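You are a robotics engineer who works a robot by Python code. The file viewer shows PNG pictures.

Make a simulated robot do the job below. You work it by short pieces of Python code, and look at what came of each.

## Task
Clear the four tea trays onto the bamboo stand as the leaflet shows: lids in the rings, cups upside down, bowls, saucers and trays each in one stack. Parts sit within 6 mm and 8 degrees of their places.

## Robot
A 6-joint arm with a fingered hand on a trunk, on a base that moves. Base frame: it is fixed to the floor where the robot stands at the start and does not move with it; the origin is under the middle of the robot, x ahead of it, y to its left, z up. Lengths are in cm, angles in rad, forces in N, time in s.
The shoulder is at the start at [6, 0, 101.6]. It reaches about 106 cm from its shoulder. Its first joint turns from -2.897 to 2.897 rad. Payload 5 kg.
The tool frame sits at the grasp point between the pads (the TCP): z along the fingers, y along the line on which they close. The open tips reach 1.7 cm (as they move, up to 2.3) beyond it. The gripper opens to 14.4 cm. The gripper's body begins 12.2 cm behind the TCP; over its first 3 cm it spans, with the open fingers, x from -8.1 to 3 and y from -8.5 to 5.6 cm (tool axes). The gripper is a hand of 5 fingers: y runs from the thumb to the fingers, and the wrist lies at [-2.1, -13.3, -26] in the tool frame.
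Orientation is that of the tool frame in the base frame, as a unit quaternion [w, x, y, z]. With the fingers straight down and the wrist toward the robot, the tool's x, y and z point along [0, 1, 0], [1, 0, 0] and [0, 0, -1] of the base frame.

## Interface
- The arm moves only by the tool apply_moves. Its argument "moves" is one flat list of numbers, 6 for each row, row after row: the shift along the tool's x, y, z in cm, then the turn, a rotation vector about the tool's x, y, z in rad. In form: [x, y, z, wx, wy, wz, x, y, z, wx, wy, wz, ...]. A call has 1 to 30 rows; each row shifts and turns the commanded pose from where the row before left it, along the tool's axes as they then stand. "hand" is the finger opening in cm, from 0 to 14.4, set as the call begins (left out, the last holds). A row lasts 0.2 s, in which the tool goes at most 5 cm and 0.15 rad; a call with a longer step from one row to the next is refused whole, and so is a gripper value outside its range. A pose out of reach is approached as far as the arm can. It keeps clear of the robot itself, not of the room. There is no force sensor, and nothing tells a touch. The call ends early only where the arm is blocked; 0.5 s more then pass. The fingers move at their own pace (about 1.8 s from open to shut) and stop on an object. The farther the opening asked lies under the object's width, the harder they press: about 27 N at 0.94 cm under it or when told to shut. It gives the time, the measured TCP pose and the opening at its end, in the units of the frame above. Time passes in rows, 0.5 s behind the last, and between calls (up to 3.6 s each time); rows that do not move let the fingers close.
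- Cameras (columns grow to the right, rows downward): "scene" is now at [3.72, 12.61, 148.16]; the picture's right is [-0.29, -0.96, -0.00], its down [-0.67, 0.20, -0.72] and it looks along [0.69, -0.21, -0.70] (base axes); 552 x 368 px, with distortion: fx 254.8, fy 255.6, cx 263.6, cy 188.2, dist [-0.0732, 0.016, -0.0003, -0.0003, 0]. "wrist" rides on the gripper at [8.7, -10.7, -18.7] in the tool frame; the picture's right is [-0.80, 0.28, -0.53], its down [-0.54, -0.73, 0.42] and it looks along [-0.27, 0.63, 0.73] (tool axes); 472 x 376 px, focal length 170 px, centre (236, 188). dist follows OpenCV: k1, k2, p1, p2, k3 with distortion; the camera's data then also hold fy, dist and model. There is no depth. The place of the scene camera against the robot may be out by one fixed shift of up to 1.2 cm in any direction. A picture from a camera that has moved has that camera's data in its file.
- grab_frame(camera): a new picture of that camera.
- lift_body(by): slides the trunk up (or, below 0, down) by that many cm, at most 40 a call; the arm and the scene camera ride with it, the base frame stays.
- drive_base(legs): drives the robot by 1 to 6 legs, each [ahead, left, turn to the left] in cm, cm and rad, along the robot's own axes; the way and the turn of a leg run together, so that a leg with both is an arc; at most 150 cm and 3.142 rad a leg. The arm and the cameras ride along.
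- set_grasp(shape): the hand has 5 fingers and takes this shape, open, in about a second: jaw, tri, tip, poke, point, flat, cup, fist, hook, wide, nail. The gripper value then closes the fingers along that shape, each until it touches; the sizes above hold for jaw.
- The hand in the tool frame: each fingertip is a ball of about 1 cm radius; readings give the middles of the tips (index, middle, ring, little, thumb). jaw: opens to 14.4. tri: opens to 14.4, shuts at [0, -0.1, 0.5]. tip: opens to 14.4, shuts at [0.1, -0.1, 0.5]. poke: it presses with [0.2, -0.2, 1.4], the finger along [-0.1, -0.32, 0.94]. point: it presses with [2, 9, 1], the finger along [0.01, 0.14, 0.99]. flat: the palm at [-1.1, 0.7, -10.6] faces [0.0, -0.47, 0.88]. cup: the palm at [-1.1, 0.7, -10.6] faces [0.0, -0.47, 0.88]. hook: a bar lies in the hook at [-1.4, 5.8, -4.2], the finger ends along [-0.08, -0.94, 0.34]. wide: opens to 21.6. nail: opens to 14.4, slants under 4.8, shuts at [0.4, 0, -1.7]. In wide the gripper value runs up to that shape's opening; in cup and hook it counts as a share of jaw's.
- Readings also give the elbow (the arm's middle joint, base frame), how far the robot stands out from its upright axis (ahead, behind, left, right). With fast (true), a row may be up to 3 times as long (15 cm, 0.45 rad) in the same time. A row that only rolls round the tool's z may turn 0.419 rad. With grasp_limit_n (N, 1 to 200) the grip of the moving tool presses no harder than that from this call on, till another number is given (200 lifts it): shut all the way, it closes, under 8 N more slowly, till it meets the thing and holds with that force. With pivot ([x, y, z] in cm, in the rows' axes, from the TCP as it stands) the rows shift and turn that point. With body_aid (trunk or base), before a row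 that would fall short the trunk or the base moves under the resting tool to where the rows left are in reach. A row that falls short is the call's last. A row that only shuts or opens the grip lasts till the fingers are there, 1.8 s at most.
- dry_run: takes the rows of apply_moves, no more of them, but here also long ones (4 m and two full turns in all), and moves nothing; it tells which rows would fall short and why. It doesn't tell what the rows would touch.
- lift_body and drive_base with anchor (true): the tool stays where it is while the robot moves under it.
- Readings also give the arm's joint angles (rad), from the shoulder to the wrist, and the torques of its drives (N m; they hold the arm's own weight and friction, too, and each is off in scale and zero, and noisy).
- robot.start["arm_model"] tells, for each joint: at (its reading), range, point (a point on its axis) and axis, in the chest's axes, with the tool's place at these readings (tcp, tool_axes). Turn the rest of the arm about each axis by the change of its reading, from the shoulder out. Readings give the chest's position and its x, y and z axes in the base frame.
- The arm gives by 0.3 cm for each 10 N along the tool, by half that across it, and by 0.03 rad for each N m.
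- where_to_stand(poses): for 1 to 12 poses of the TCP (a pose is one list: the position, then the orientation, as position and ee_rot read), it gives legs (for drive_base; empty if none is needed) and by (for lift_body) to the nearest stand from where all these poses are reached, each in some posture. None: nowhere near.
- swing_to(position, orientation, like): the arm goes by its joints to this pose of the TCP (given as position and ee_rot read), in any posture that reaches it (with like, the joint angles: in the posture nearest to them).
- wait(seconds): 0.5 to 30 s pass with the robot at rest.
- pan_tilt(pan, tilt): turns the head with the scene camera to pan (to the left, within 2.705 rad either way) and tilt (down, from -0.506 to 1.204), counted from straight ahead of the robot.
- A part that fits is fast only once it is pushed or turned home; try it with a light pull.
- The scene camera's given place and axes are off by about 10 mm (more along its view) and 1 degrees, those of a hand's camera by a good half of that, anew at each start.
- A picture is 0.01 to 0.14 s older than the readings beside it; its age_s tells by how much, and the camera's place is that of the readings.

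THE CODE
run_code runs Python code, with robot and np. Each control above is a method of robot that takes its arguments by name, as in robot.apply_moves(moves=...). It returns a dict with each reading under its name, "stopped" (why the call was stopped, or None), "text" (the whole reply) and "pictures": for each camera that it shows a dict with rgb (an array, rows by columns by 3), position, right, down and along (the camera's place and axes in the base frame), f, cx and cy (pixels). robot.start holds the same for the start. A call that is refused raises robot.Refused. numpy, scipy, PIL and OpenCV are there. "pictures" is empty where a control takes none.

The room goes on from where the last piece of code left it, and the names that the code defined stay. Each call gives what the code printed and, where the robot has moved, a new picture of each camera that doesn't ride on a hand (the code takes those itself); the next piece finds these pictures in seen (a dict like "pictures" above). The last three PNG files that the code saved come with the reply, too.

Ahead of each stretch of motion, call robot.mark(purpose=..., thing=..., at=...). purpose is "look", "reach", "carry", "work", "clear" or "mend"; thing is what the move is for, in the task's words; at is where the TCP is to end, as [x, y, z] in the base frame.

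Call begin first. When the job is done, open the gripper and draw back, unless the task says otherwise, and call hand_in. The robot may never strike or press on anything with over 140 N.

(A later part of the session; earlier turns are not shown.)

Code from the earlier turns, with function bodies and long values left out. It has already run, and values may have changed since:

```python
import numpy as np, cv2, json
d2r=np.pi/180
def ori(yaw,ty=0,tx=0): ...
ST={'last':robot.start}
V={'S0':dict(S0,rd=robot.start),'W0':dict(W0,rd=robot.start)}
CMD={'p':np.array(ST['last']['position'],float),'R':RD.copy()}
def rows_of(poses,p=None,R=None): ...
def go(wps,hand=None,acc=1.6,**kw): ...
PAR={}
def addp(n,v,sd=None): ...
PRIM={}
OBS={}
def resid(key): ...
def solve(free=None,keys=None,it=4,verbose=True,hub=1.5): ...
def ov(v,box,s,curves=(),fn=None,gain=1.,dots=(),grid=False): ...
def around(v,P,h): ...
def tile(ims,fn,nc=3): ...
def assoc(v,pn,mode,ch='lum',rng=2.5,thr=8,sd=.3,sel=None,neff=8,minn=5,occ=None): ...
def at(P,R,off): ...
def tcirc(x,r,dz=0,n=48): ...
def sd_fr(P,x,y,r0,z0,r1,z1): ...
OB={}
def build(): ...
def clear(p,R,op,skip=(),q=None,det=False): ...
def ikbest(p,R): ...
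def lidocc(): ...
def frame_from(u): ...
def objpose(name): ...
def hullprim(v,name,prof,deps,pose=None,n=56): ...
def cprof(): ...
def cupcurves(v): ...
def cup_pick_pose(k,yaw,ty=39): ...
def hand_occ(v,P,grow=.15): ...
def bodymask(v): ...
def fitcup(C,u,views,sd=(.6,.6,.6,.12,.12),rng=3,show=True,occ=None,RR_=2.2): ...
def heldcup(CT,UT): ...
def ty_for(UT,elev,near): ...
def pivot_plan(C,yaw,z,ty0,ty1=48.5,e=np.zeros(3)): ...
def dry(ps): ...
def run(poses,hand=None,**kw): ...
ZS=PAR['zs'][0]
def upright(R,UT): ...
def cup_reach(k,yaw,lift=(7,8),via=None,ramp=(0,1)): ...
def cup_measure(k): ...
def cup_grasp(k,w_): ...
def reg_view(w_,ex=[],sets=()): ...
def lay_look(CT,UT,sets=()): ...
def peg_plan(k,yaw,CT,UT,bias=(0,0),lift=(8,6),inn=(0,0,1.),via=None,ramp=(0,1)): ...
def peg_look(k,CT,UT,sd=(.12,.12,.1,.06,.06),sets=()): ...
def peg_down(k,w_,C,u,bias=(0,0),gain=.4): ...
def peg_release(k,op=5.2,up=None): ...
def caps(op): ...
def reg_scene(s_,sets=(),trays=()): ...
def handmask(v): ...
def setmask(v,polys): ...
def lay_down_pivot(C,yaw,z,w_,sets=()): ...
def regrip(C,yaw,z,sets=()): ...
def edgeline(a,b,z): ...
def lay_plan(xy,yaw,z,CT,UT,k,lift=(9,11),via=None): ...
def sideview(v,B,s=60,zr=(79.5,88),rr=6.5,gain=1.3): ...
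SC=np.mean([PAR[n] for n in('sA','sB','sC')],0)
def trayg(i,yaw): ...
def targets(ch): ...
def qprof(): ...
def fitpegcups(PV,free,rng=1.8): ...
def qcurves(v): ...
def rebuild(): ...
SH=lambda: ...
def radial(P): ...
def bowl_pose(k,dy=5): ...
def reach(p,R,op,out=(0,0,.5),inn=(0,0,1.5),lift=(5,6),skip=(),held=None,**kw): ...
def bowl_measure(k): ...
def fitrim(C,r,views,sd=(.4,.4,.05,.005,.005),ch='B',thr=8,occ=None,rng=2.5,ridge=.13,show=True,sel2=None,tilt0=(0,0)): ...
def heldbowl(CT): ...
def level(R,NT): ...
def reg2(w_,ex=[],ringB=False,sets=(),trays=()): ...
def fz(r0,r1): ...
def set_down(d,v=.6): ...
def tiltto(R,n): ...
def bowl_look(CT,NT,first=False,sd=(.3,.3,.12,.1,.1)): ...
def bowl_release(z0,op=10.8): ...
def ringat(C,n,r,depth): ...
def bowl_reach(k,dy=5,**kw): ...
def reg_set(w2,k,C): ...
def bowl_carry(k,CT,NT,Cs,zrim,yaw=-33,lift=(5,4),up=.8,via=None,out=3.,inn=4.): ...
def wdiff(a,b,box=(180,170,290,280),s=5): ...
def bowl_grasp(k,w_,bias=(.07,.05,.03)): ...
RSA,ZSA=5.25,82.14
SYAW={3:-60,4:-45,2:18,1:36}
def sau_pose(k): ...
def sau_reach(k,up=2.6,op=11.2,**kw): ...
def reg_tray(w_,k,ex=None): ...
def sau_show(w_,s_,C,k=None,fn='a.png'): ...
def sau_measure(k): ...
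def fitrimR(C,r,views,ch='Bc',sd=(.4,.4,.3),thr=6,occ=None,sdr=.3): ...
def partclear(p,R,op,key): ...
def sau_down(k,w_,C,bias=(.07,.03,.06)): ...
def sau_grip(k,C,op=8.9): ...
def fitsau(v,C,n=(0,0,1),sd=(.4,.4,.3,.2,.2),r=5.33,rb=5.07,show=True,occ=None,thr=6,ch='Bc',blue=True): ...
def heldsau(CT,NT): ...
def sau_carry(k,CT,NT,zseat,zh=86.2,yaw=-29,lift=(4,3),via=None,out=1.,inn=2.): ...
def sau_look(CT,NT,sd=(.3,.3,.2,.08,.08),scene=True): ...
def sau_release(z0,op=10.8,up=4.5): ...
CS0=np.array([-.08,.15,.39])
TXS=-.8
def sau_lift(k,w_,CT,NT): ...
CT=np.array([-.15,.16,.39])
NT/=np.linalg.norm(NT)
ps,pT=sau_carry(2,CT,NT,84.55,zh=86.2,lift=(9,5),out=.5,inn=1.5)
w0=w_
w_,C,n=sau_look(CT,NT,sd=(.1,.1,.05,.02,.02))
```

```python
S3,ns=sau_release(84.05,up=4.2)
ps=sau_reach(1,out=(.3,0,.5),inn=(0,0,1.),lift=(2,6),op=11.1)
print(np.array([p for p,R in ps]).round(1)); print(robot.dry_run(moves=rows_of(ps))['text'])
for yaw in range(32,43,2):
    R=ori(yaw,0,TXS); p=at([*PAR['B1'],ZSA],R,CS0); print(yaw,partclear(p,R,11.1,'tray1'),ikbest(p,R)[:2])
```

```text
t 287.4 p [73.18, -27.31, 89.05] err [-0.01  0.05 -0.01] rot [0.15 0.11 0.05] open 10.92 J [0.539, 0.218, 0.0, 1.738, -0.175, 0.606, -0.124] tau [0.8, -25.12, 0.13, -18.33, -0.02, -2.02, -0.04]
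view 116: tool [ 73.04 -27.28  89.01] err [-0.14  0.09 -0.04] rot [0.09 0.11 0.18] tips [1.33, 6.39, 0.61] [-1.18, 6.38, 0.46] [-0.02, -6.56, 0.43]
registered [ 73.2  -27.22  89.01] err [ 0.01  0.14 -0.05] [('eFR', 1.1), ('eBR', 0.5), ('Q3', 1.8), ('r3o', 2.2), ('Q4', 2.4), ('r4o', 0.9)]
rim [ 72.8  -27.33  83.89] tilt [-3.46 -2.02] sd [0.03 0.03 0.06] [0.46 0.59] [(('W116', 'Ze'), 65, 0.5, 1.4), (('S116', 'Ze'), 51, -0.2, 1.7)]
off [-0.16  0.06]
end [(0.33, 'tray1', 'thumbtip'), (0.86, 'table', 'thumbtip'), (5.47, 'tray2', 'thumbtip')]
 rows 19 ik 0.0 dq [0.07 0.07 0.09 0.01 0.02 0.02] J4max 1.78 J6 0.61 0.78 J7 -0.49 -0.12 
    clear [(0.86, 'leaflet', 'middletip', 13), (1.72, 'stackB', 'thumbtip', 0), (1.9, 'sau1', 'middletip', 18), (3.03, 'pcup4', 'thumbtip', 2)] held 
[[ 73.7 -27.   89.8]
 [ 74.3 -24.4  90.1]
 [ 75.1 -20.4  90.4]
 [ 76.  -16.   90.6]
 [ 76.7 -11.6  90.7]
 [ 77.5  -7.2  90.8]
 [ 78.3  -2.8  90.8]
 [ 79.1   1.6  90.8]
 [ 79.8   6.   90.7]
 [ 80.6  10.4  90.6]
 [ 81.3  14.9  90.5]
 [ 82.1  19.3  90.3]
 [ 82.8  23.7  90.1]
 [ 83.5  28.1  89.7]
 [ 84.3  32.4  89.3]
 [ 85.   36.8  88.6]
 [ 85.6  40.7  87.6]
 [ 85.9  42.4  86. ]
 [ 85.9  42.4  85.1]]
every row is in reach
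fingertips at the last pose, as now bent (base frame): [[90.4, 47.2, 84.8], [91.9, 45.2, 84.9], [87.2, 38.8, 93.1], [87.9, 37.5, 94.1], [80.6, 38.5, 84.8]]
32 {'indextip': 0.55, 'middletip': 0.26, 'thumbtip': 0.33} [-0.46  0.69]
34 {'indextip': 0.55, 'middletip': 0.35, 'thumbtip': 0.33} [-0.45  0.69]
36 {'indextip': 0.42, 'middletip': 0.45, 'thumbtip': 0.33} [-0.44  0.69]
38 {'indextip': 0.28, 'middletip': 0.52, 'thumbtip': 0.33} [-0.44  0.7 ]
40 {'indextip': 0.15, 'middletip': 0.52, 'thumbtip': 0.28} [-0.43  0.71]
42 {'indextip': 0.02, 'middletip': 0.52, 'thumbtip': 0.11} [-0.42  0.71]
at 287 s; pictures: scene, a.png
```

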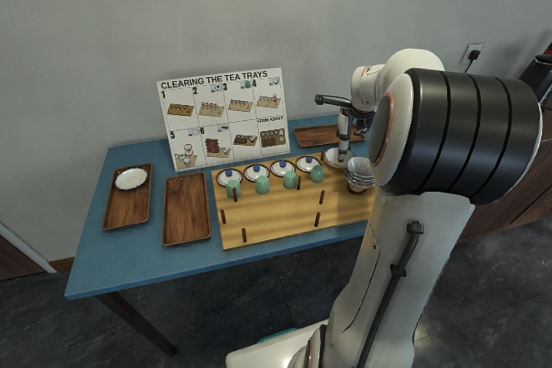

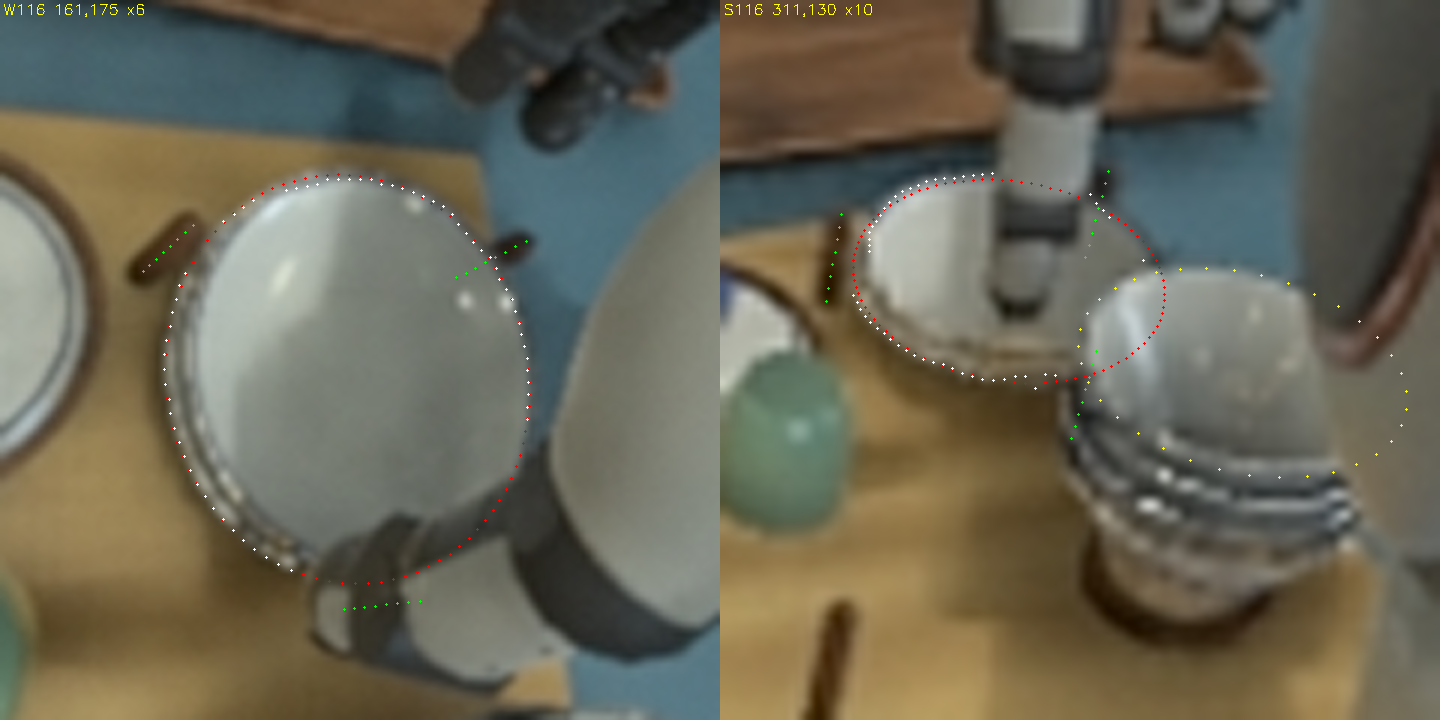

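```python
def fitblue(vs,C,r=4.98,sd=(.3,.3,.25,.06,.06),rng=1.8):
    addp('Z',[*C,0,0],sd); PRIM['Ze']=(['Z'],lambda c:tcirc(PAR['Z'],r,0,96),'loop')
    occ=[(*PAR[m],.6,ZS,ZS+3.9) for m in('sA','sB','sC')]+[(60.15,-26.9,5.1,86,90.3)]
    for it in range(4):
        keys=[]
        for v in vs:
            if v[0]=='W': V[v]['mask']=bodymask(v)
            if assoc(v,'Ze','down','R',rng if it==0 else 1.25,thr=4,neff=24,occ=occ,sel=lambda c,P:~hand_occ(v,P,.1))>=5: keys.append((v,'Ze'))
            V[v].pop('mask',None)
        SD=solve(free=['Z'],keys=keys,it=2,verbose=False)
    print('rim',PAR['Z'][:3],'off',PAR['Z'][:2]-SC,'tilt',PAR['Z'][3:]/d2r,[(k[0],len(OBS[k]['idx']),round(float(np.mean(resid(k))),1),round(float(np.sqrt(np.mean(resid(k)**2))),1)) for k in keys])
    ST['dots']={v:np.concatenate([OBS[k]['m'] for k in keys if k[0]==v]+[np.zeros((0,2))]) for v in vs}
    for k in [k for k in OBS if k[1][0]=='Z']: del OBS[k]
    return PAR['Z'][:3].copy()
ims=[]
for i,C0 in ((102,[73.05,-27.7,82.95]),(109,[72.85,-27.35,83.55]),(116,[73.1,-27.7,84.15])):
    C_=fitblue([f'W{i}',f'S{i}'],C0,r=5.03)
    ims+=[ov(f'W{i}',around(f'W{i}',C_,40),7,[PRIM['Ze'][1](0)],gain=1.2,dots=ST['dots'][f'W{i}']),ov(f'S{i}',around(f'S{i}',C_,20),14,[PRIM['Ze'][1](0)],gain=1.2,dots=ST['dots'][f'S{i}'])]
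tile(ims[0::2]+ims[1::2],'a.png')
```

```text
rim [ 72.92 -27.49  83.14] off [-0.04 -0.09] tilt [ 0.06 -1.24] [('W102', 63, -0.2, 1.2), ('S102', 55, 0.6, 0.8)]
rim [ 72.65 -27.12  83.78] off [-0.3   0.28] tilt [-0.72 -0.99] [('W109', 69, -0.0, 1.2), ('S109', 58, 0.3, 1.1)]
rim [ 72.86 -27.59  84.34] off [-0.1  -0.19] tilt [1.74 0.58] [('W116', 65, 0.4, 1.0), ('S116', 60, -0.5, 1.4)]
at 287 s; pictures: a.png
```

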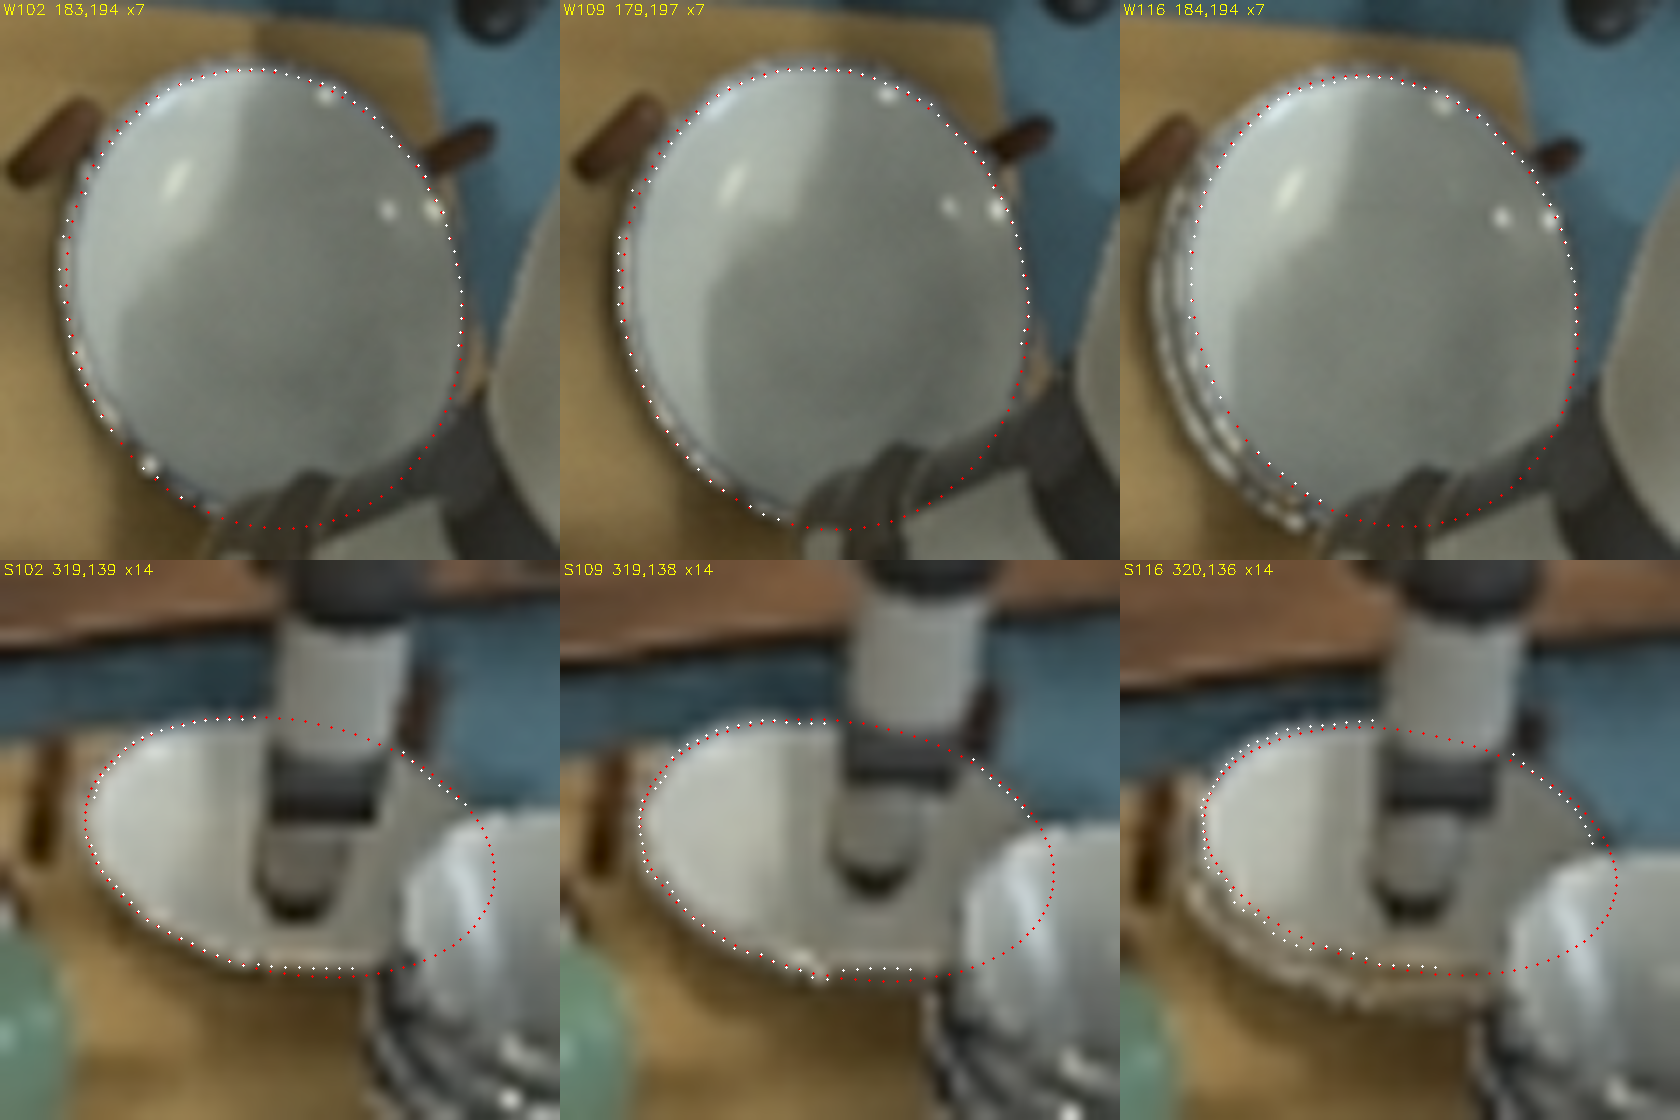

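```python
OB['stackS']=lambda P:sd_fr(P,*SC,5.35,ZS+1.2,5.35,84.25)
SYAW[1]=36
ps=sau_reach(1,out=(.3,0,.5),inn=(0,0,1.),lift=(2,6),op=11.1,via=[(73,20,92)])
mn=min(clear(p,R,11.1,skip=['sau1']) for p,R in ps); print(mn); assert mn[0]>1.5
run(ps,hand=11.2); w_,C=sau_measure(1)
C,n=fitsau(w_,C,sd=(.3,.3,.03,.003,.003),ch='Bc',thr=6,r=5.3,blue=False); sau_show(w_,'S'+w_[1:],C,1)
s_='S'+w_[1:]; ov(s_,around(s_,[68,-27,85],36),14,[],'b.png',gain=1.1)
```

```text
end [(0.33, 'tray1', 'thumbtip'), (0.86, 'table', 'thumbtip'), (5.47, 'tray2', 'thumbtip')]
 rows 20 ik 0.0 dq [0.07 0.09 0.11 0.01 0.02 0.03] J4max 1.86 J6 0.61 0.78 J7 -0.49 -0.12 
    clear [(1.69, 'stackB', 'thumbtip', 0), (1.9, 'sau1', 'middletip', 19), (3.14, 'pcup4', 'thumbtip', 2), (3.47, 'pD', 'thumbtip', 4)] held 
(2.01, 'stackB', 'thumbtip')
t 292.4 p [85.95, 42.54, 85.47] err [0.06 0.14 0.39] rot [-0.17 -0.28  0.1 ] open 11.29 J [-0.445, 0.674, 0.0, 1.159, -0.021, 0.768, -0.489] tau [0.32, -34.32, -0.02, -18.24, 0.64, -1.7, -0.09]
view 117: tool [86.   42.4  85.33] err [ 0.11 -0.    0.25] rot [-0.04 -0.23 -0.07] tips [1.27, 6.56, 0.51] [-1.21, 6.57, 0.52] [0.01, -6.82, 0.39]
tool err [-0.03  0.05  0.34] [('tr1', 45, 0.7)]
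rim [86.08 42.49 82.21] tilt [-0.02 -0.23] sd [0.05 0.02 0.08] [0.46 0.39] [(('W117', 'Ze'), 48, 1.3)]
rim [86.11 42.48 82.23] tilt [ 0.03 -0.18] sd [0.02 0.02 0.03] [0.17 0.16] [(('W117', 'Ze'), 66, -0.6, 1.1)]
at 292 s; pictures: scene, a.png, b.png
```

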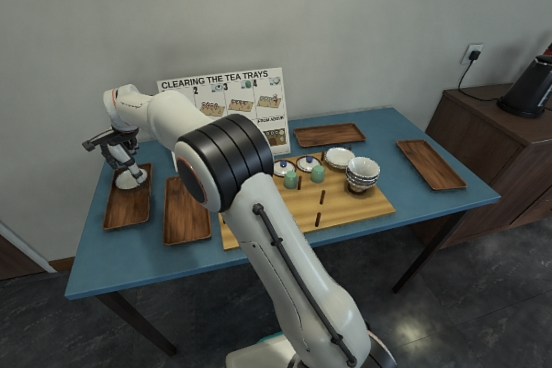

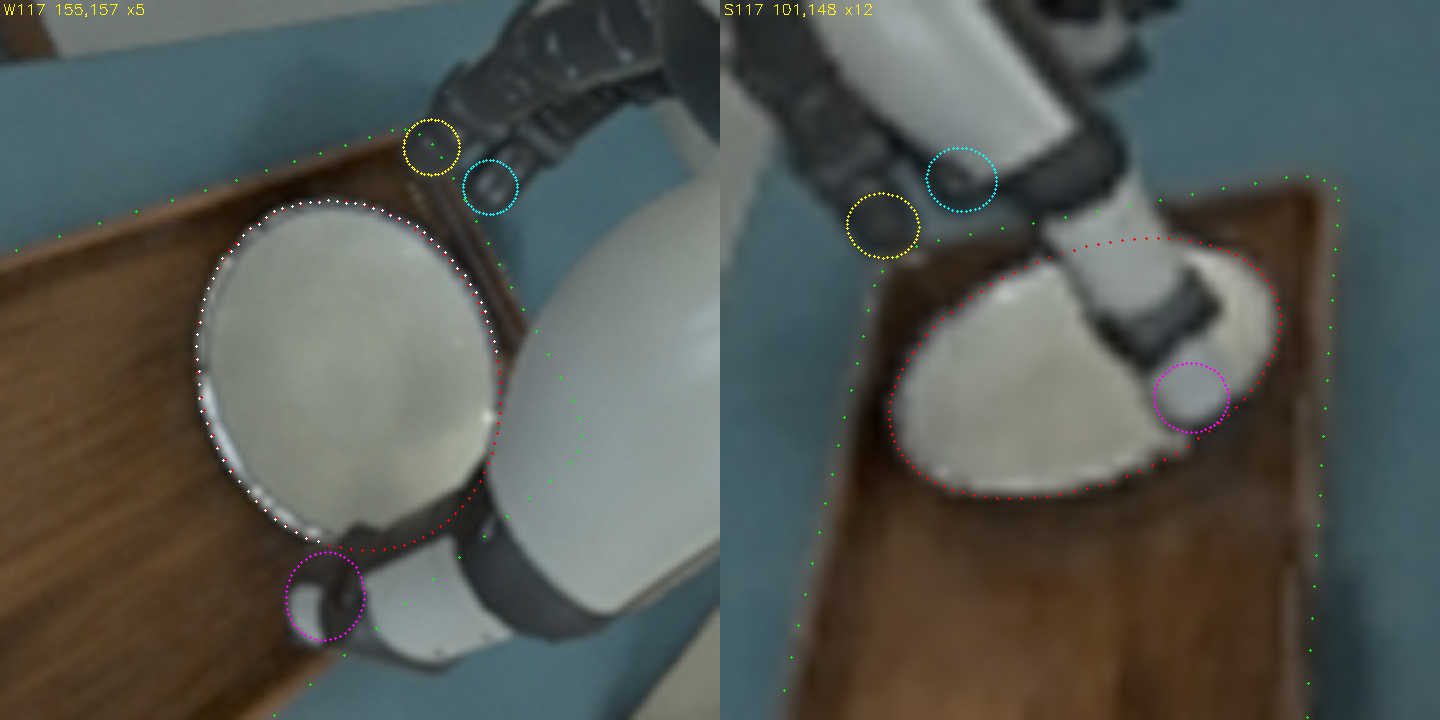

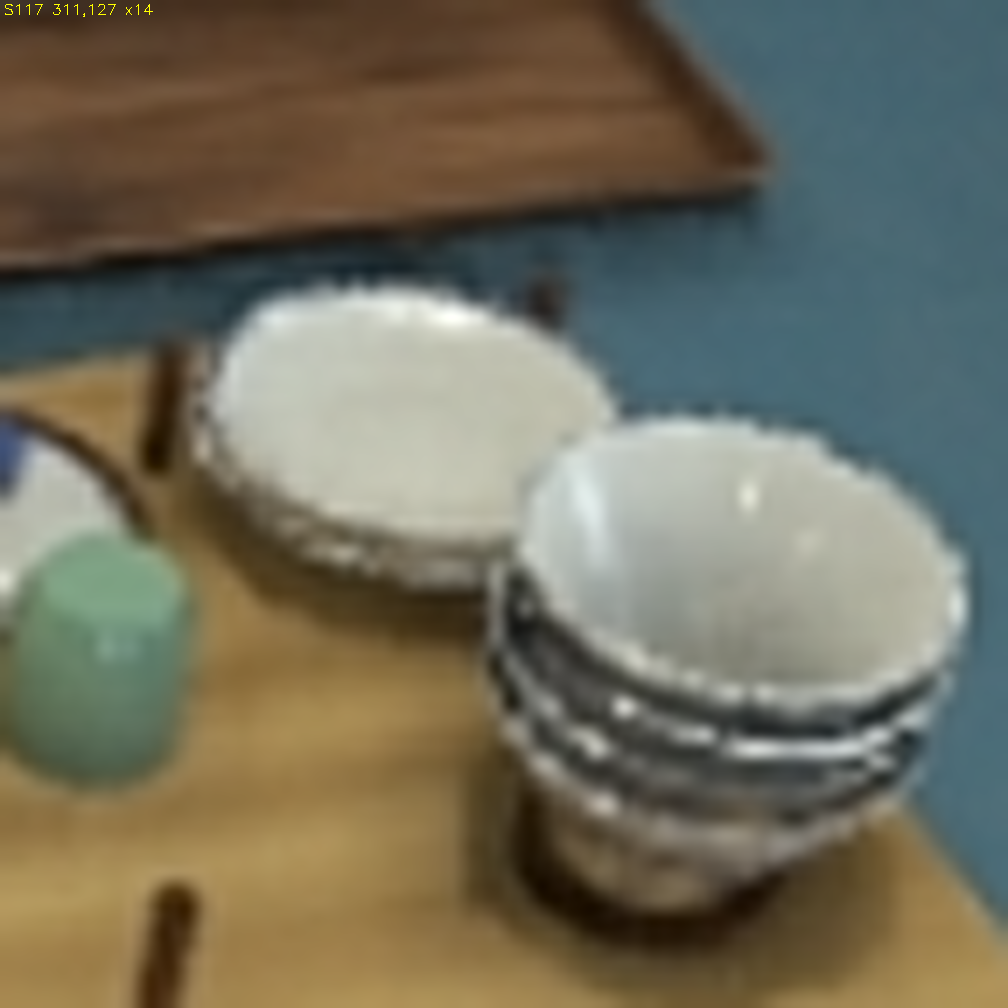

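```python
bx=(318,138,362,178)
tile([ov(v,bx,12,[],gain=1.0) for v in ('S103','S104','S108','S109','S114','S115','S116','S117','S107')],'a.png',3)
bx=(176,185,276,285)
tile([ov(v,bx,6,[],gain=1.1) for v in ('W102','W107','W108','W109','W114','W116')],'b.png',3)
```

```text
at 292 s; pictures: a.png, b.png
```

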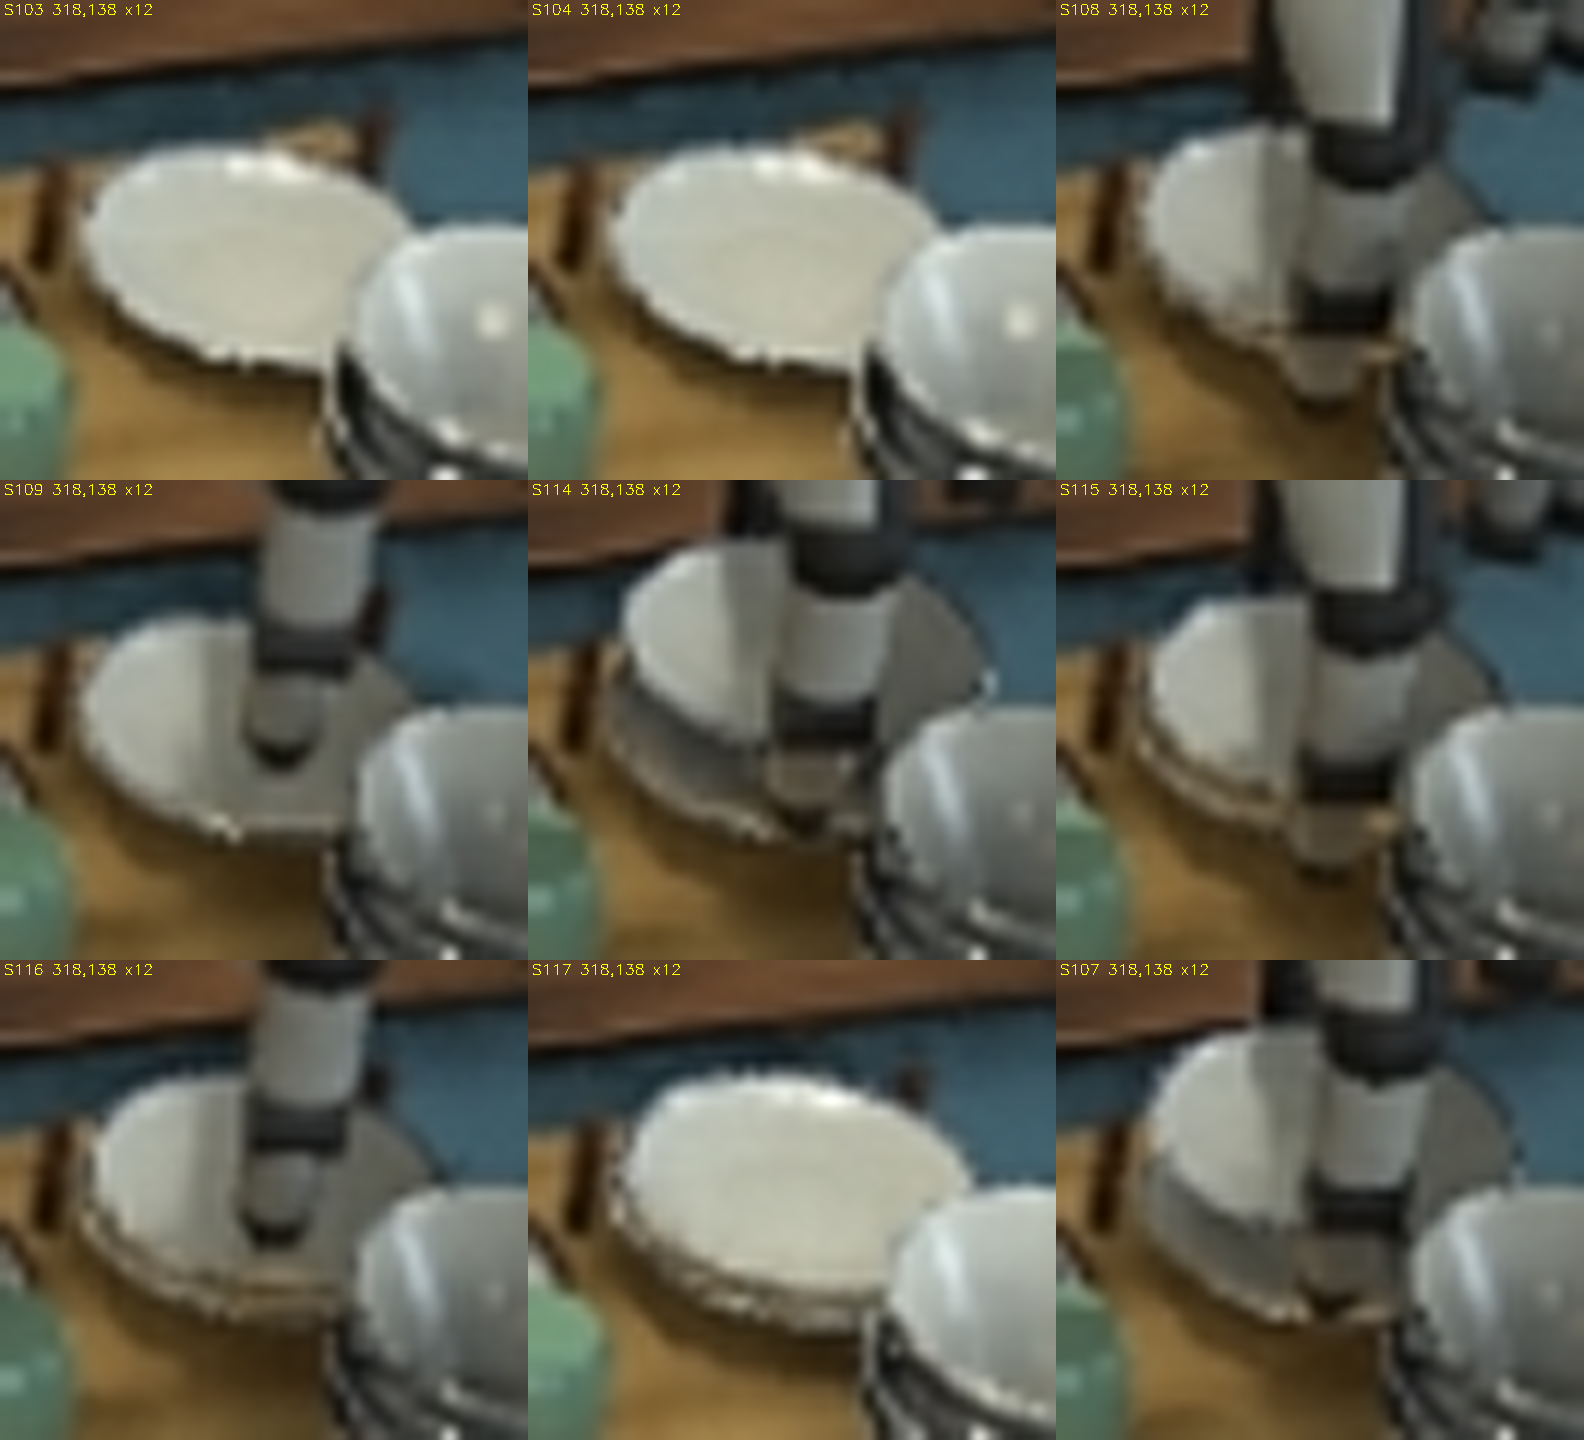

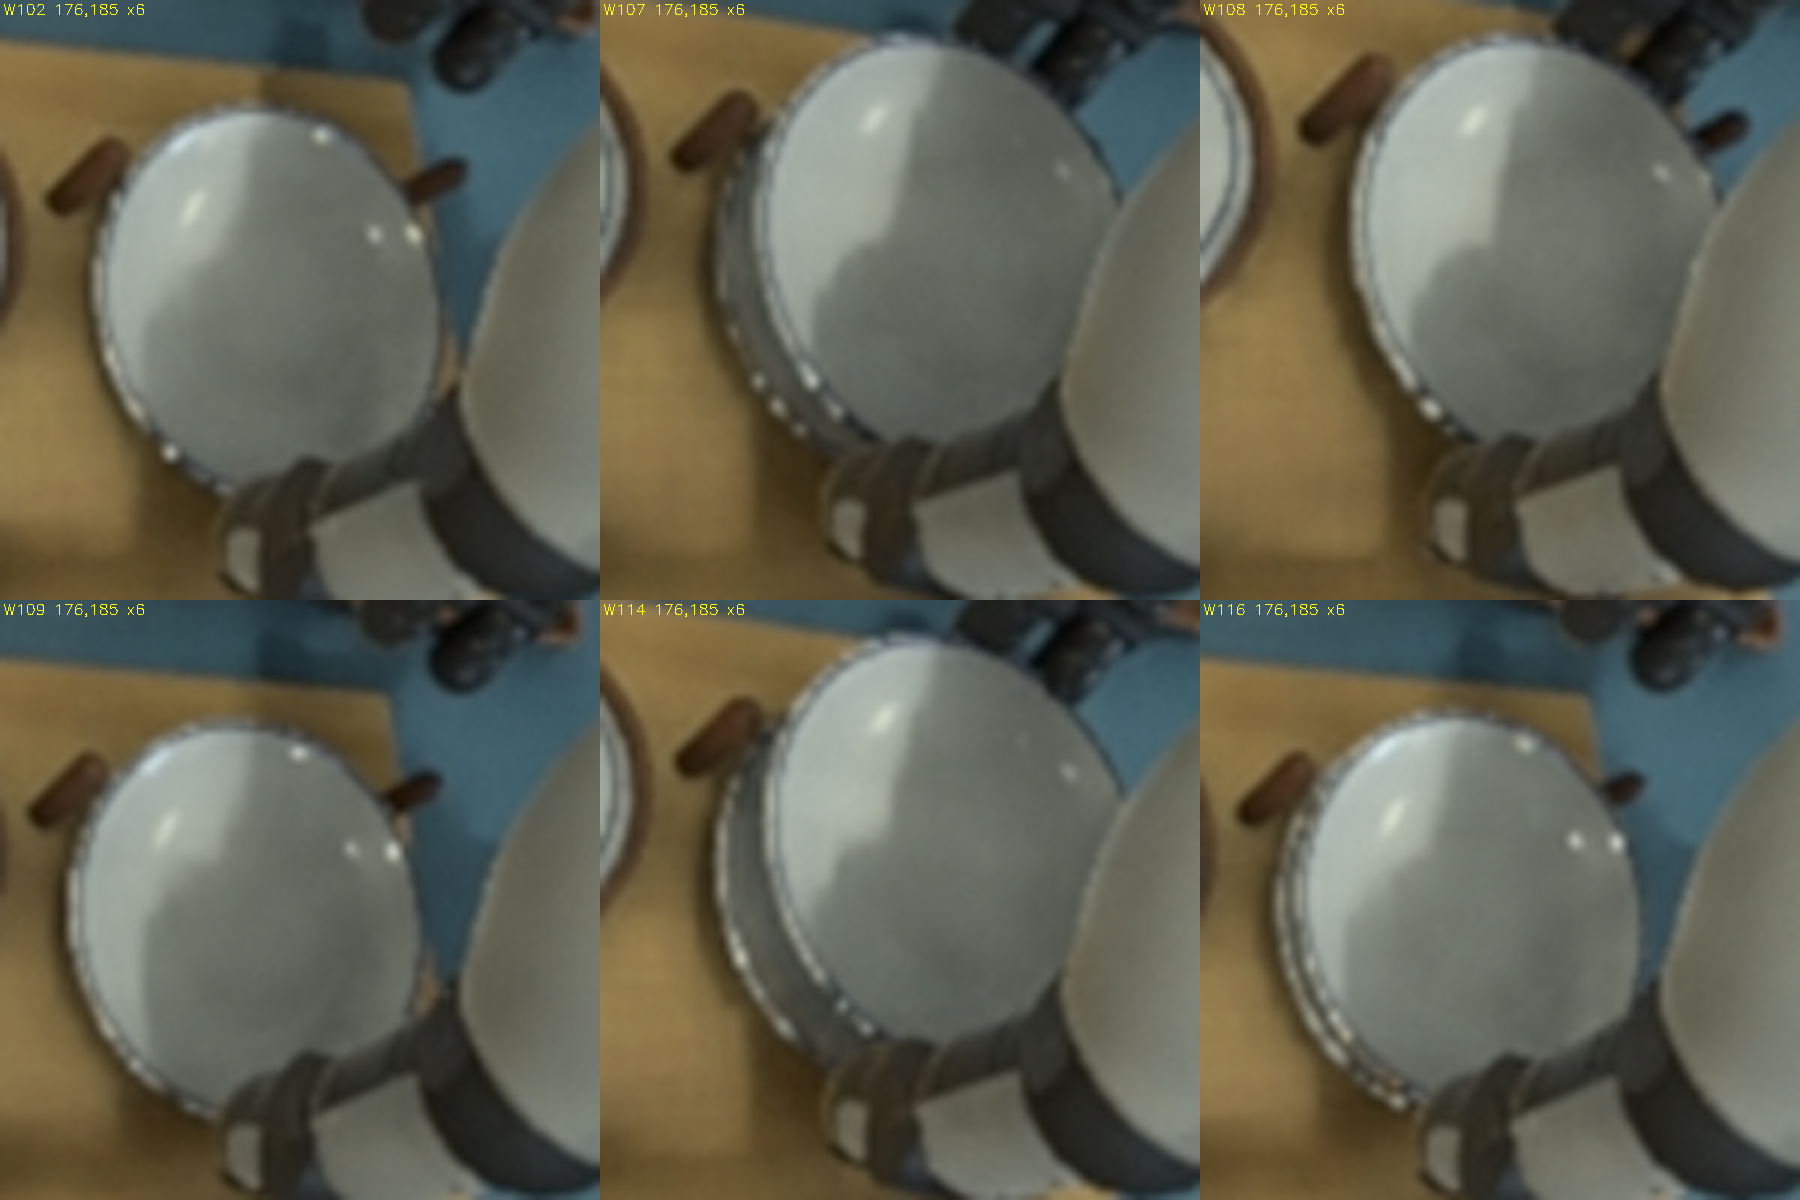

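```python
w_='W117'
w_,C=sau_down(1,w_,np.array([86.13,42.5,82.16]),bias=(.03,0,.1))
```

```text
{'indextip': 0.39, 'middletip': 0.35, 'thumbtip': 0.34}
t 293.5 p [85.98, 42.36, 82.5] err [ 0.04 -0.1   0.13] rot [-0.22 -0.12  0.1 ] open 11.29 J [-0.443, 0.698, 0.0, 1.192, 0.012, 0.705, -0.49] tau [0.42, -34.86, 0.06, -18.48, 0.65, -1.85, -0.09]
view 118: tool [86.07 42.39 82.42] err [ 0.12 -0.07  0.05] rot [-0.16 -0.07 -0.04] tips [1.27, 6.56, 0.51] [-1.21, 6.57, 0.52] [0.01, -6.82, 0.39]
tool err [ 0.06 -0.02  0.15] [('tr1', 37, 1.1)]
rim [86.19 42.52 82.17] tilt [ 0.08 -0.31] sd [0.02 0.02 0.03] [0.26 0.23] [(('W118', 'Ze'), 44, 1.1)]
left to go [0.02 0.05 0.04] tips z [82.1  82.09 82.05]
at 294 s; pictures: scene, a.png
```

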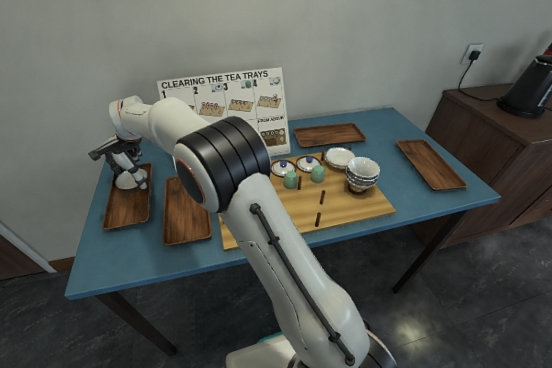

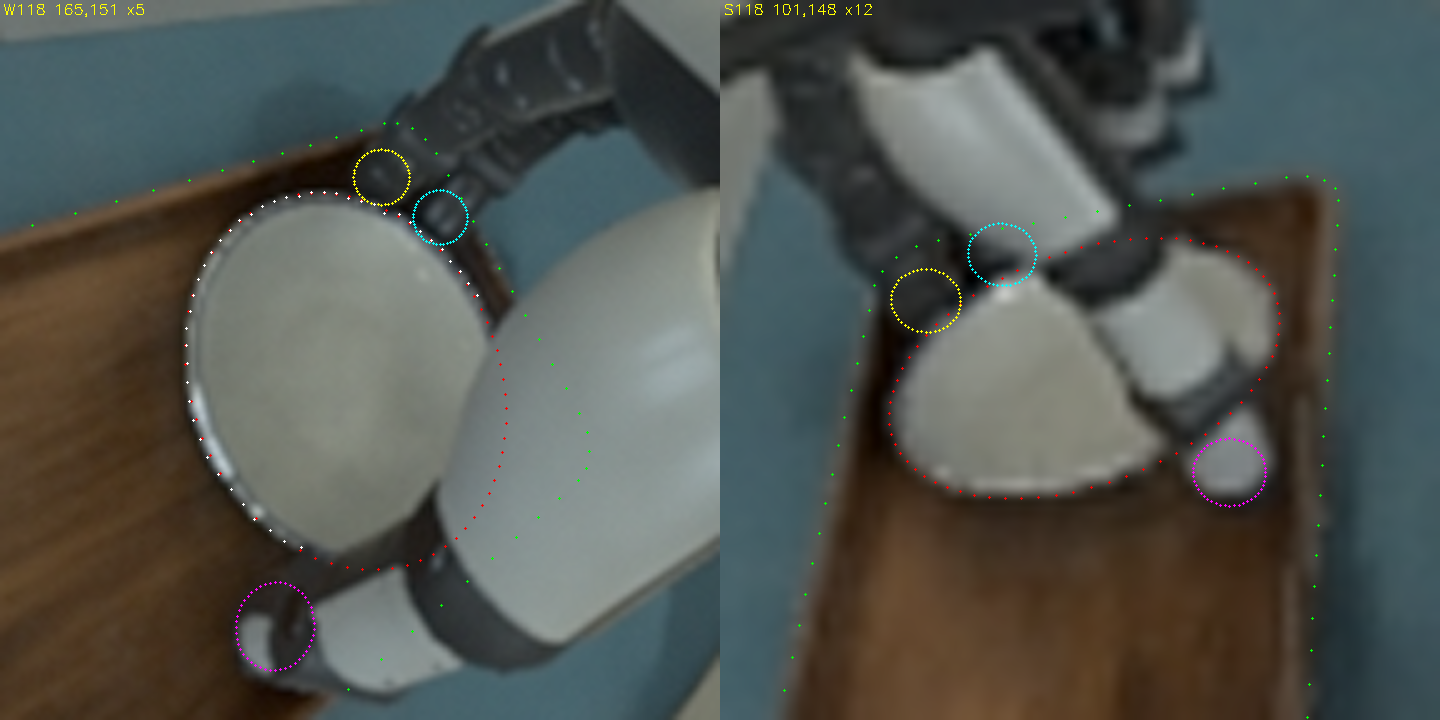

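```python
w_,CT,NT=sau_grip(1,C,op=9.0)
assert 9.4<ST['last']['opening']<10.3
w_,CT2,NT2=sau_lift(1,w_,CT,NT)
CT=(CT+CT2)/2; NT=np.array([-.003,.012,-1]); NT/=np.linalg.norm(NT)
ps,pT=sau_carry(1,CT,NT,85.1,zh=86.4,lift=(7,5),out=.5,inn=1.5,via=[(72,24,93)])
```

```text
t 294.8 p [85.95, 42.38, 82.47] err [ 0.01 -0.08  0.1 ] rot [-0.17 -0.28  0.1 ] open 9.64 J [-0.443, 0.696, 0.0, 1.196, 0.014, 0.702, -0.489] tau [0.26, -35.0, -0.05, -18.48, 0.55, -1.79, -0.03]
view 119: tool [85.98 42.47 82.37] err [ 0.04  0.01 -0.  ] rot [-0.08 -0.14 -0.02] tips [1.18, 5.8, 0.6] [-1.16, 5.89, 0.62] [0.01, -5.85, 0.36]
tool err [ 0.02 -0.    0.12] [('tr1', 39, 1.1)]
rim [86.17 42.54 82.17] tilt [ 0.41 -0.57] sd [0.04 0.02 0.05] [0.74 0.5 ] [(('W119', 'Ze'), 34, 0.7)]
in tool [-0.05  0.22  0.32] [-0.  0. -1.] tips z [81.98 81.97 82.05]
t 296.5 p [86.01, 42.39, 84.77] err [ 0.07 -0.07  0.4 ] rot [-0.17 -0.28  0.1 ] open 9.62 J [-0.443, 0.681, 0.0, 1.166, -0.012, 0.754, -0.49] tau [-0.1, -35.04, 0.05, -18.36, 0.47, -1.75, -0.03]
view 120: tool [86.04 42.45 84.68] err [ 0.1  -0.01  0.3 ] rot [-0.1  -0.16  0.05] tips [1.18, 5.8, 0.6] [-1.16, 5.89, 0.62] [0.01, -5.85, 0.36]
tool err [ 0.03 -0.05  0.4 ] [('tr1', 43, 0.8)]
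rim [86.16 42.5  84.44] tilt [0.47 0.86] sd [0.05 0.02 0.08] [0.79 0.51] [(('W120', 'Ze'), 48, 0.1, 1.0)]
in tool [-0.04  0.2   0.34] [-0.02  0.02 -1.  ]
end clear [(-0.16, 'stackS', 'middletip'), (0.81, 'sB', 'middletip'), (0.98, 'stackB', 'thumbtip')] [(0.36, 'stackS', 'indextip'), (0.66, 'stackB', 'thumbtip'), (1.17, 'sB', 'middletip')]
 rows 20 ik 0.0 dq [0.07 0.1  0.11 0.01 0.02 0.02] J4max 1.92 J6 0.55 0.76 J7 -0.49 -0.24 
    clear [(0.9, 'stackB', 'thumbtip', 18), (3.2, 'pcup4', 'thumbtip', 16), (3.24, 'table', 'thumbtip', 0), (3.62, 'pD', 'thumbtip', 14)] held (2.46, 'stackB', 17)
[(70.9, np.float64(85.4), (2.9, 'tray1')), (69.5, np.float64(87.5), (4.4, 'tray1')), (66.0, np.float64(89.2), (5.5, 'tray1')), (61.8, np.float64(90.2), (5.6, 'leaflet')), (57.5, np.float64(90.9), (5.6, 'leaflet')), (53.1, np.float64(91.3), (6.6, 'leaflet')), (48.8, np.float64(91.6), (7.5, 'leaflet')), (44.4, np.float64(91.8), (6.2, 'pcup1')), (40.0, np.float64(92.0), (5.1, 'pcup1')), (35.6, np.float64(92.1), (5.1, 'pcup1')), (31.2, np.float64(92.1), (5.1, 'pcup2')), (26.8, np.float64(92.0), (4.9, 'pcup2')), (22.3, np.float64(91.9), (4.8, 'pcup3')), (17.9, np.float64(91.7), (4.5, 'pcup3')), (13.5, np.float64(91.4), (4.2, 'pcup4')), (9.1, np.float64(91.0), (3.7, 'pcup4')), (4.8, np.float64(90.4), (3.2, 'stackB')), (1.1, np.float64(89.3), (2.5, 'stackB')), (0.1, np.float64(87.6), (1.5, 'stackS')), (0.1, np.float64(86.7), (0.6, 'stackS'))]
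at 297 s; pictures: scene, a.png, b.png
```

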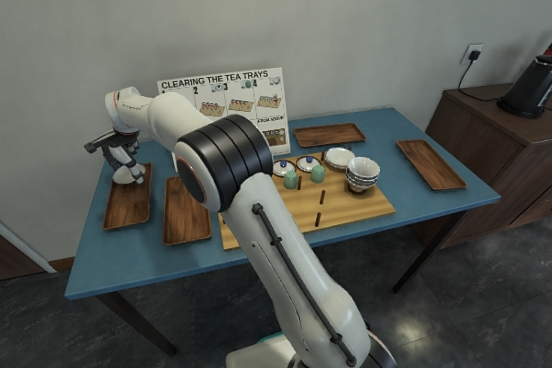

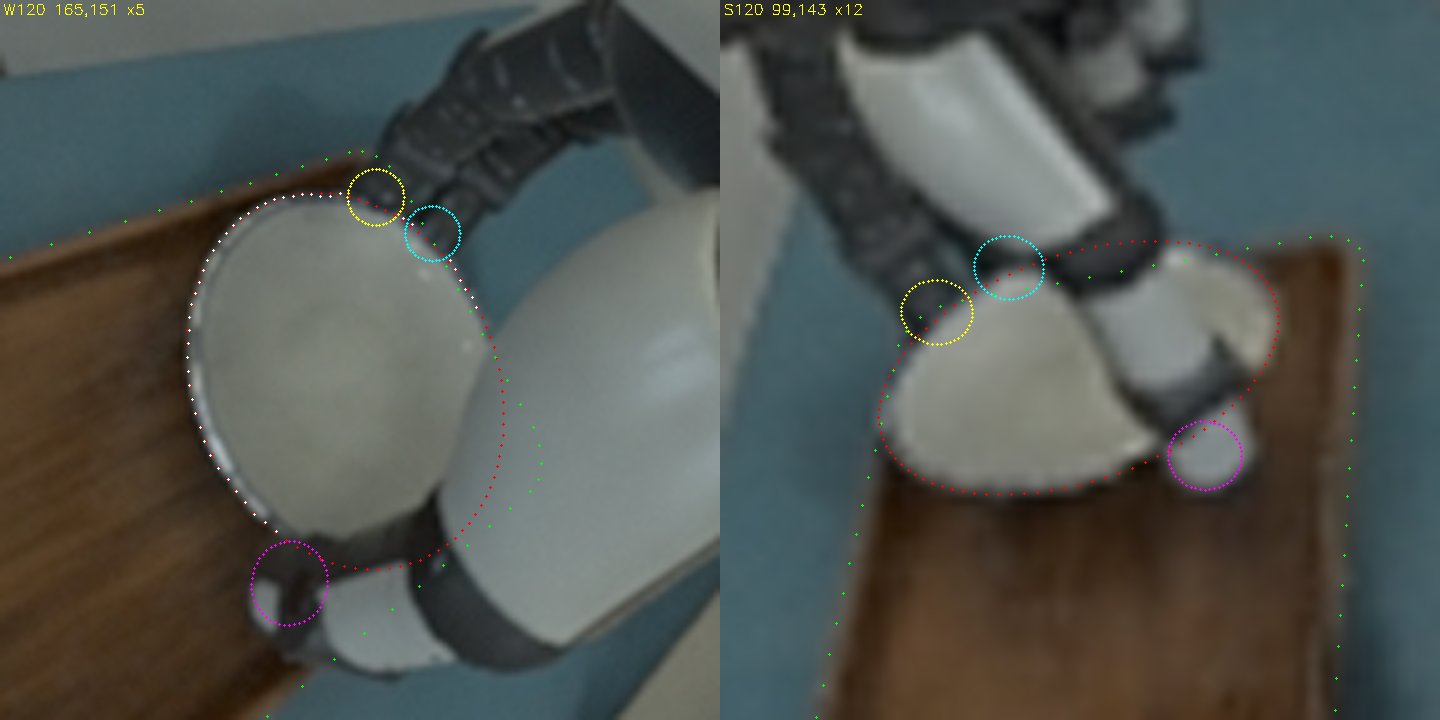

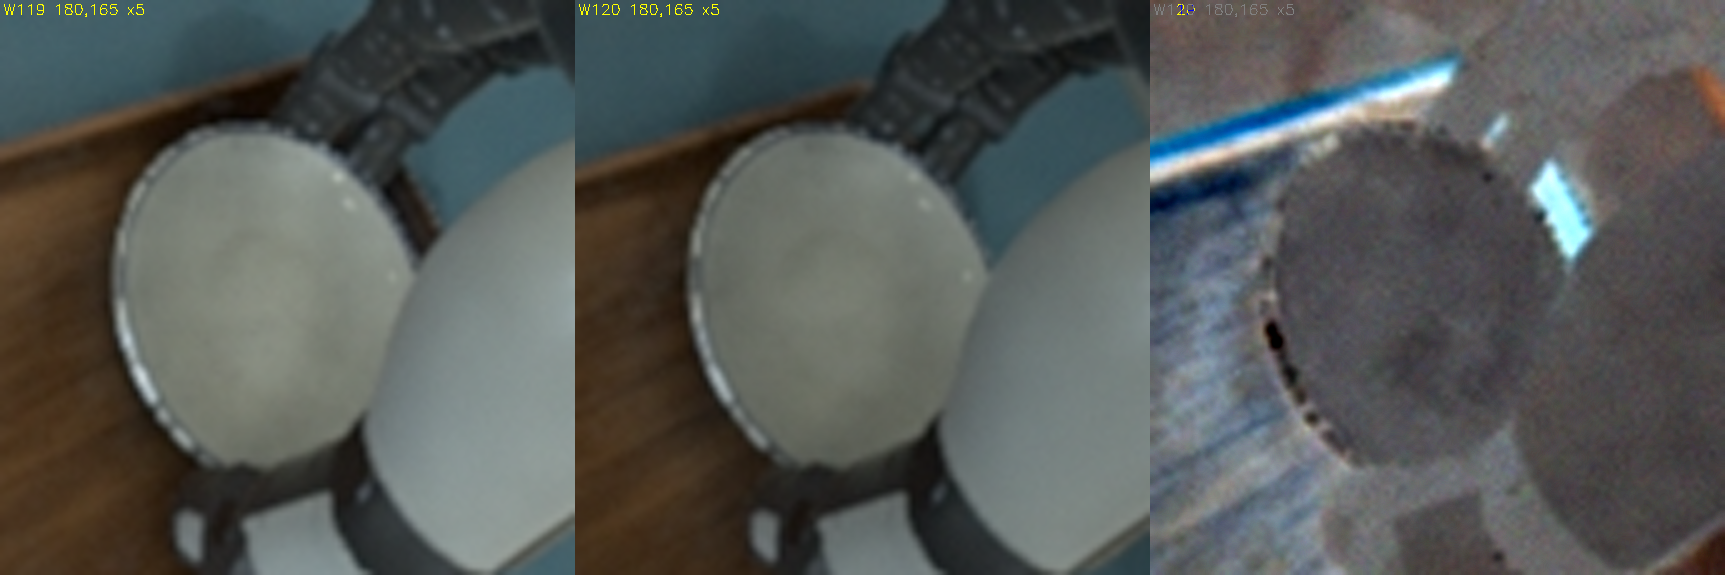

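```python
w0=w_; run(ps); w_,C,n=sau_look(CT,NT,sd=(.15,.15,.06,.02,.02)); tile(wdiff(w0,w_,(180,165,295,280),5),'b.png')
```

```text
t 301.6 p [72.67, -27.47, 86.64] err [-0.06 -0.17 -0.06] rot [ 0.21  0.09 -0.08] open 9.37 J [0.557, 0.236, 0.0, 1.773, -0.079, 0.555, -0.239] tau [0.23, -24.78, -0.01, -18.26, 0.21, -1.97, -0.07]
view 121: tool [ 72.75 -27.28  86.69] err [ 0.03  0.02 -0.  ] rot [0.19 0.14 0.04] tips [1.18, 5.8, 0.6] [-1.16, 5.79, 0.58] [0.12, -5.91, 0.4]
registered [ 72.71 -27.28  86.65] err [-0.01  0.03 -0.04] [('eBR', 0.5), ('Q3', 2.5), ('r3o', 2.5), ('Q4', 3.0), ('r4o', 1.5)]
pred [ 72.87 -27.42  86.33] [ 0. -0.  1.] open 9.37
rim [ 72.87 -27.36  86.33] tilt [2.16 1.36] sd [0.03 0.03 0.05] [0.42 0.52] [(('W121', 'Ze'), 44, 0.0, 1.2), (('S121', 'Ze'), 43, 1.1, 1.8)]
in tool [0.   0.18 0.33] [-0.02  0.05 -1.  ] rim - place [-0.09  0.03]
at 302 s; pictures: scene, a.png, b.png
```

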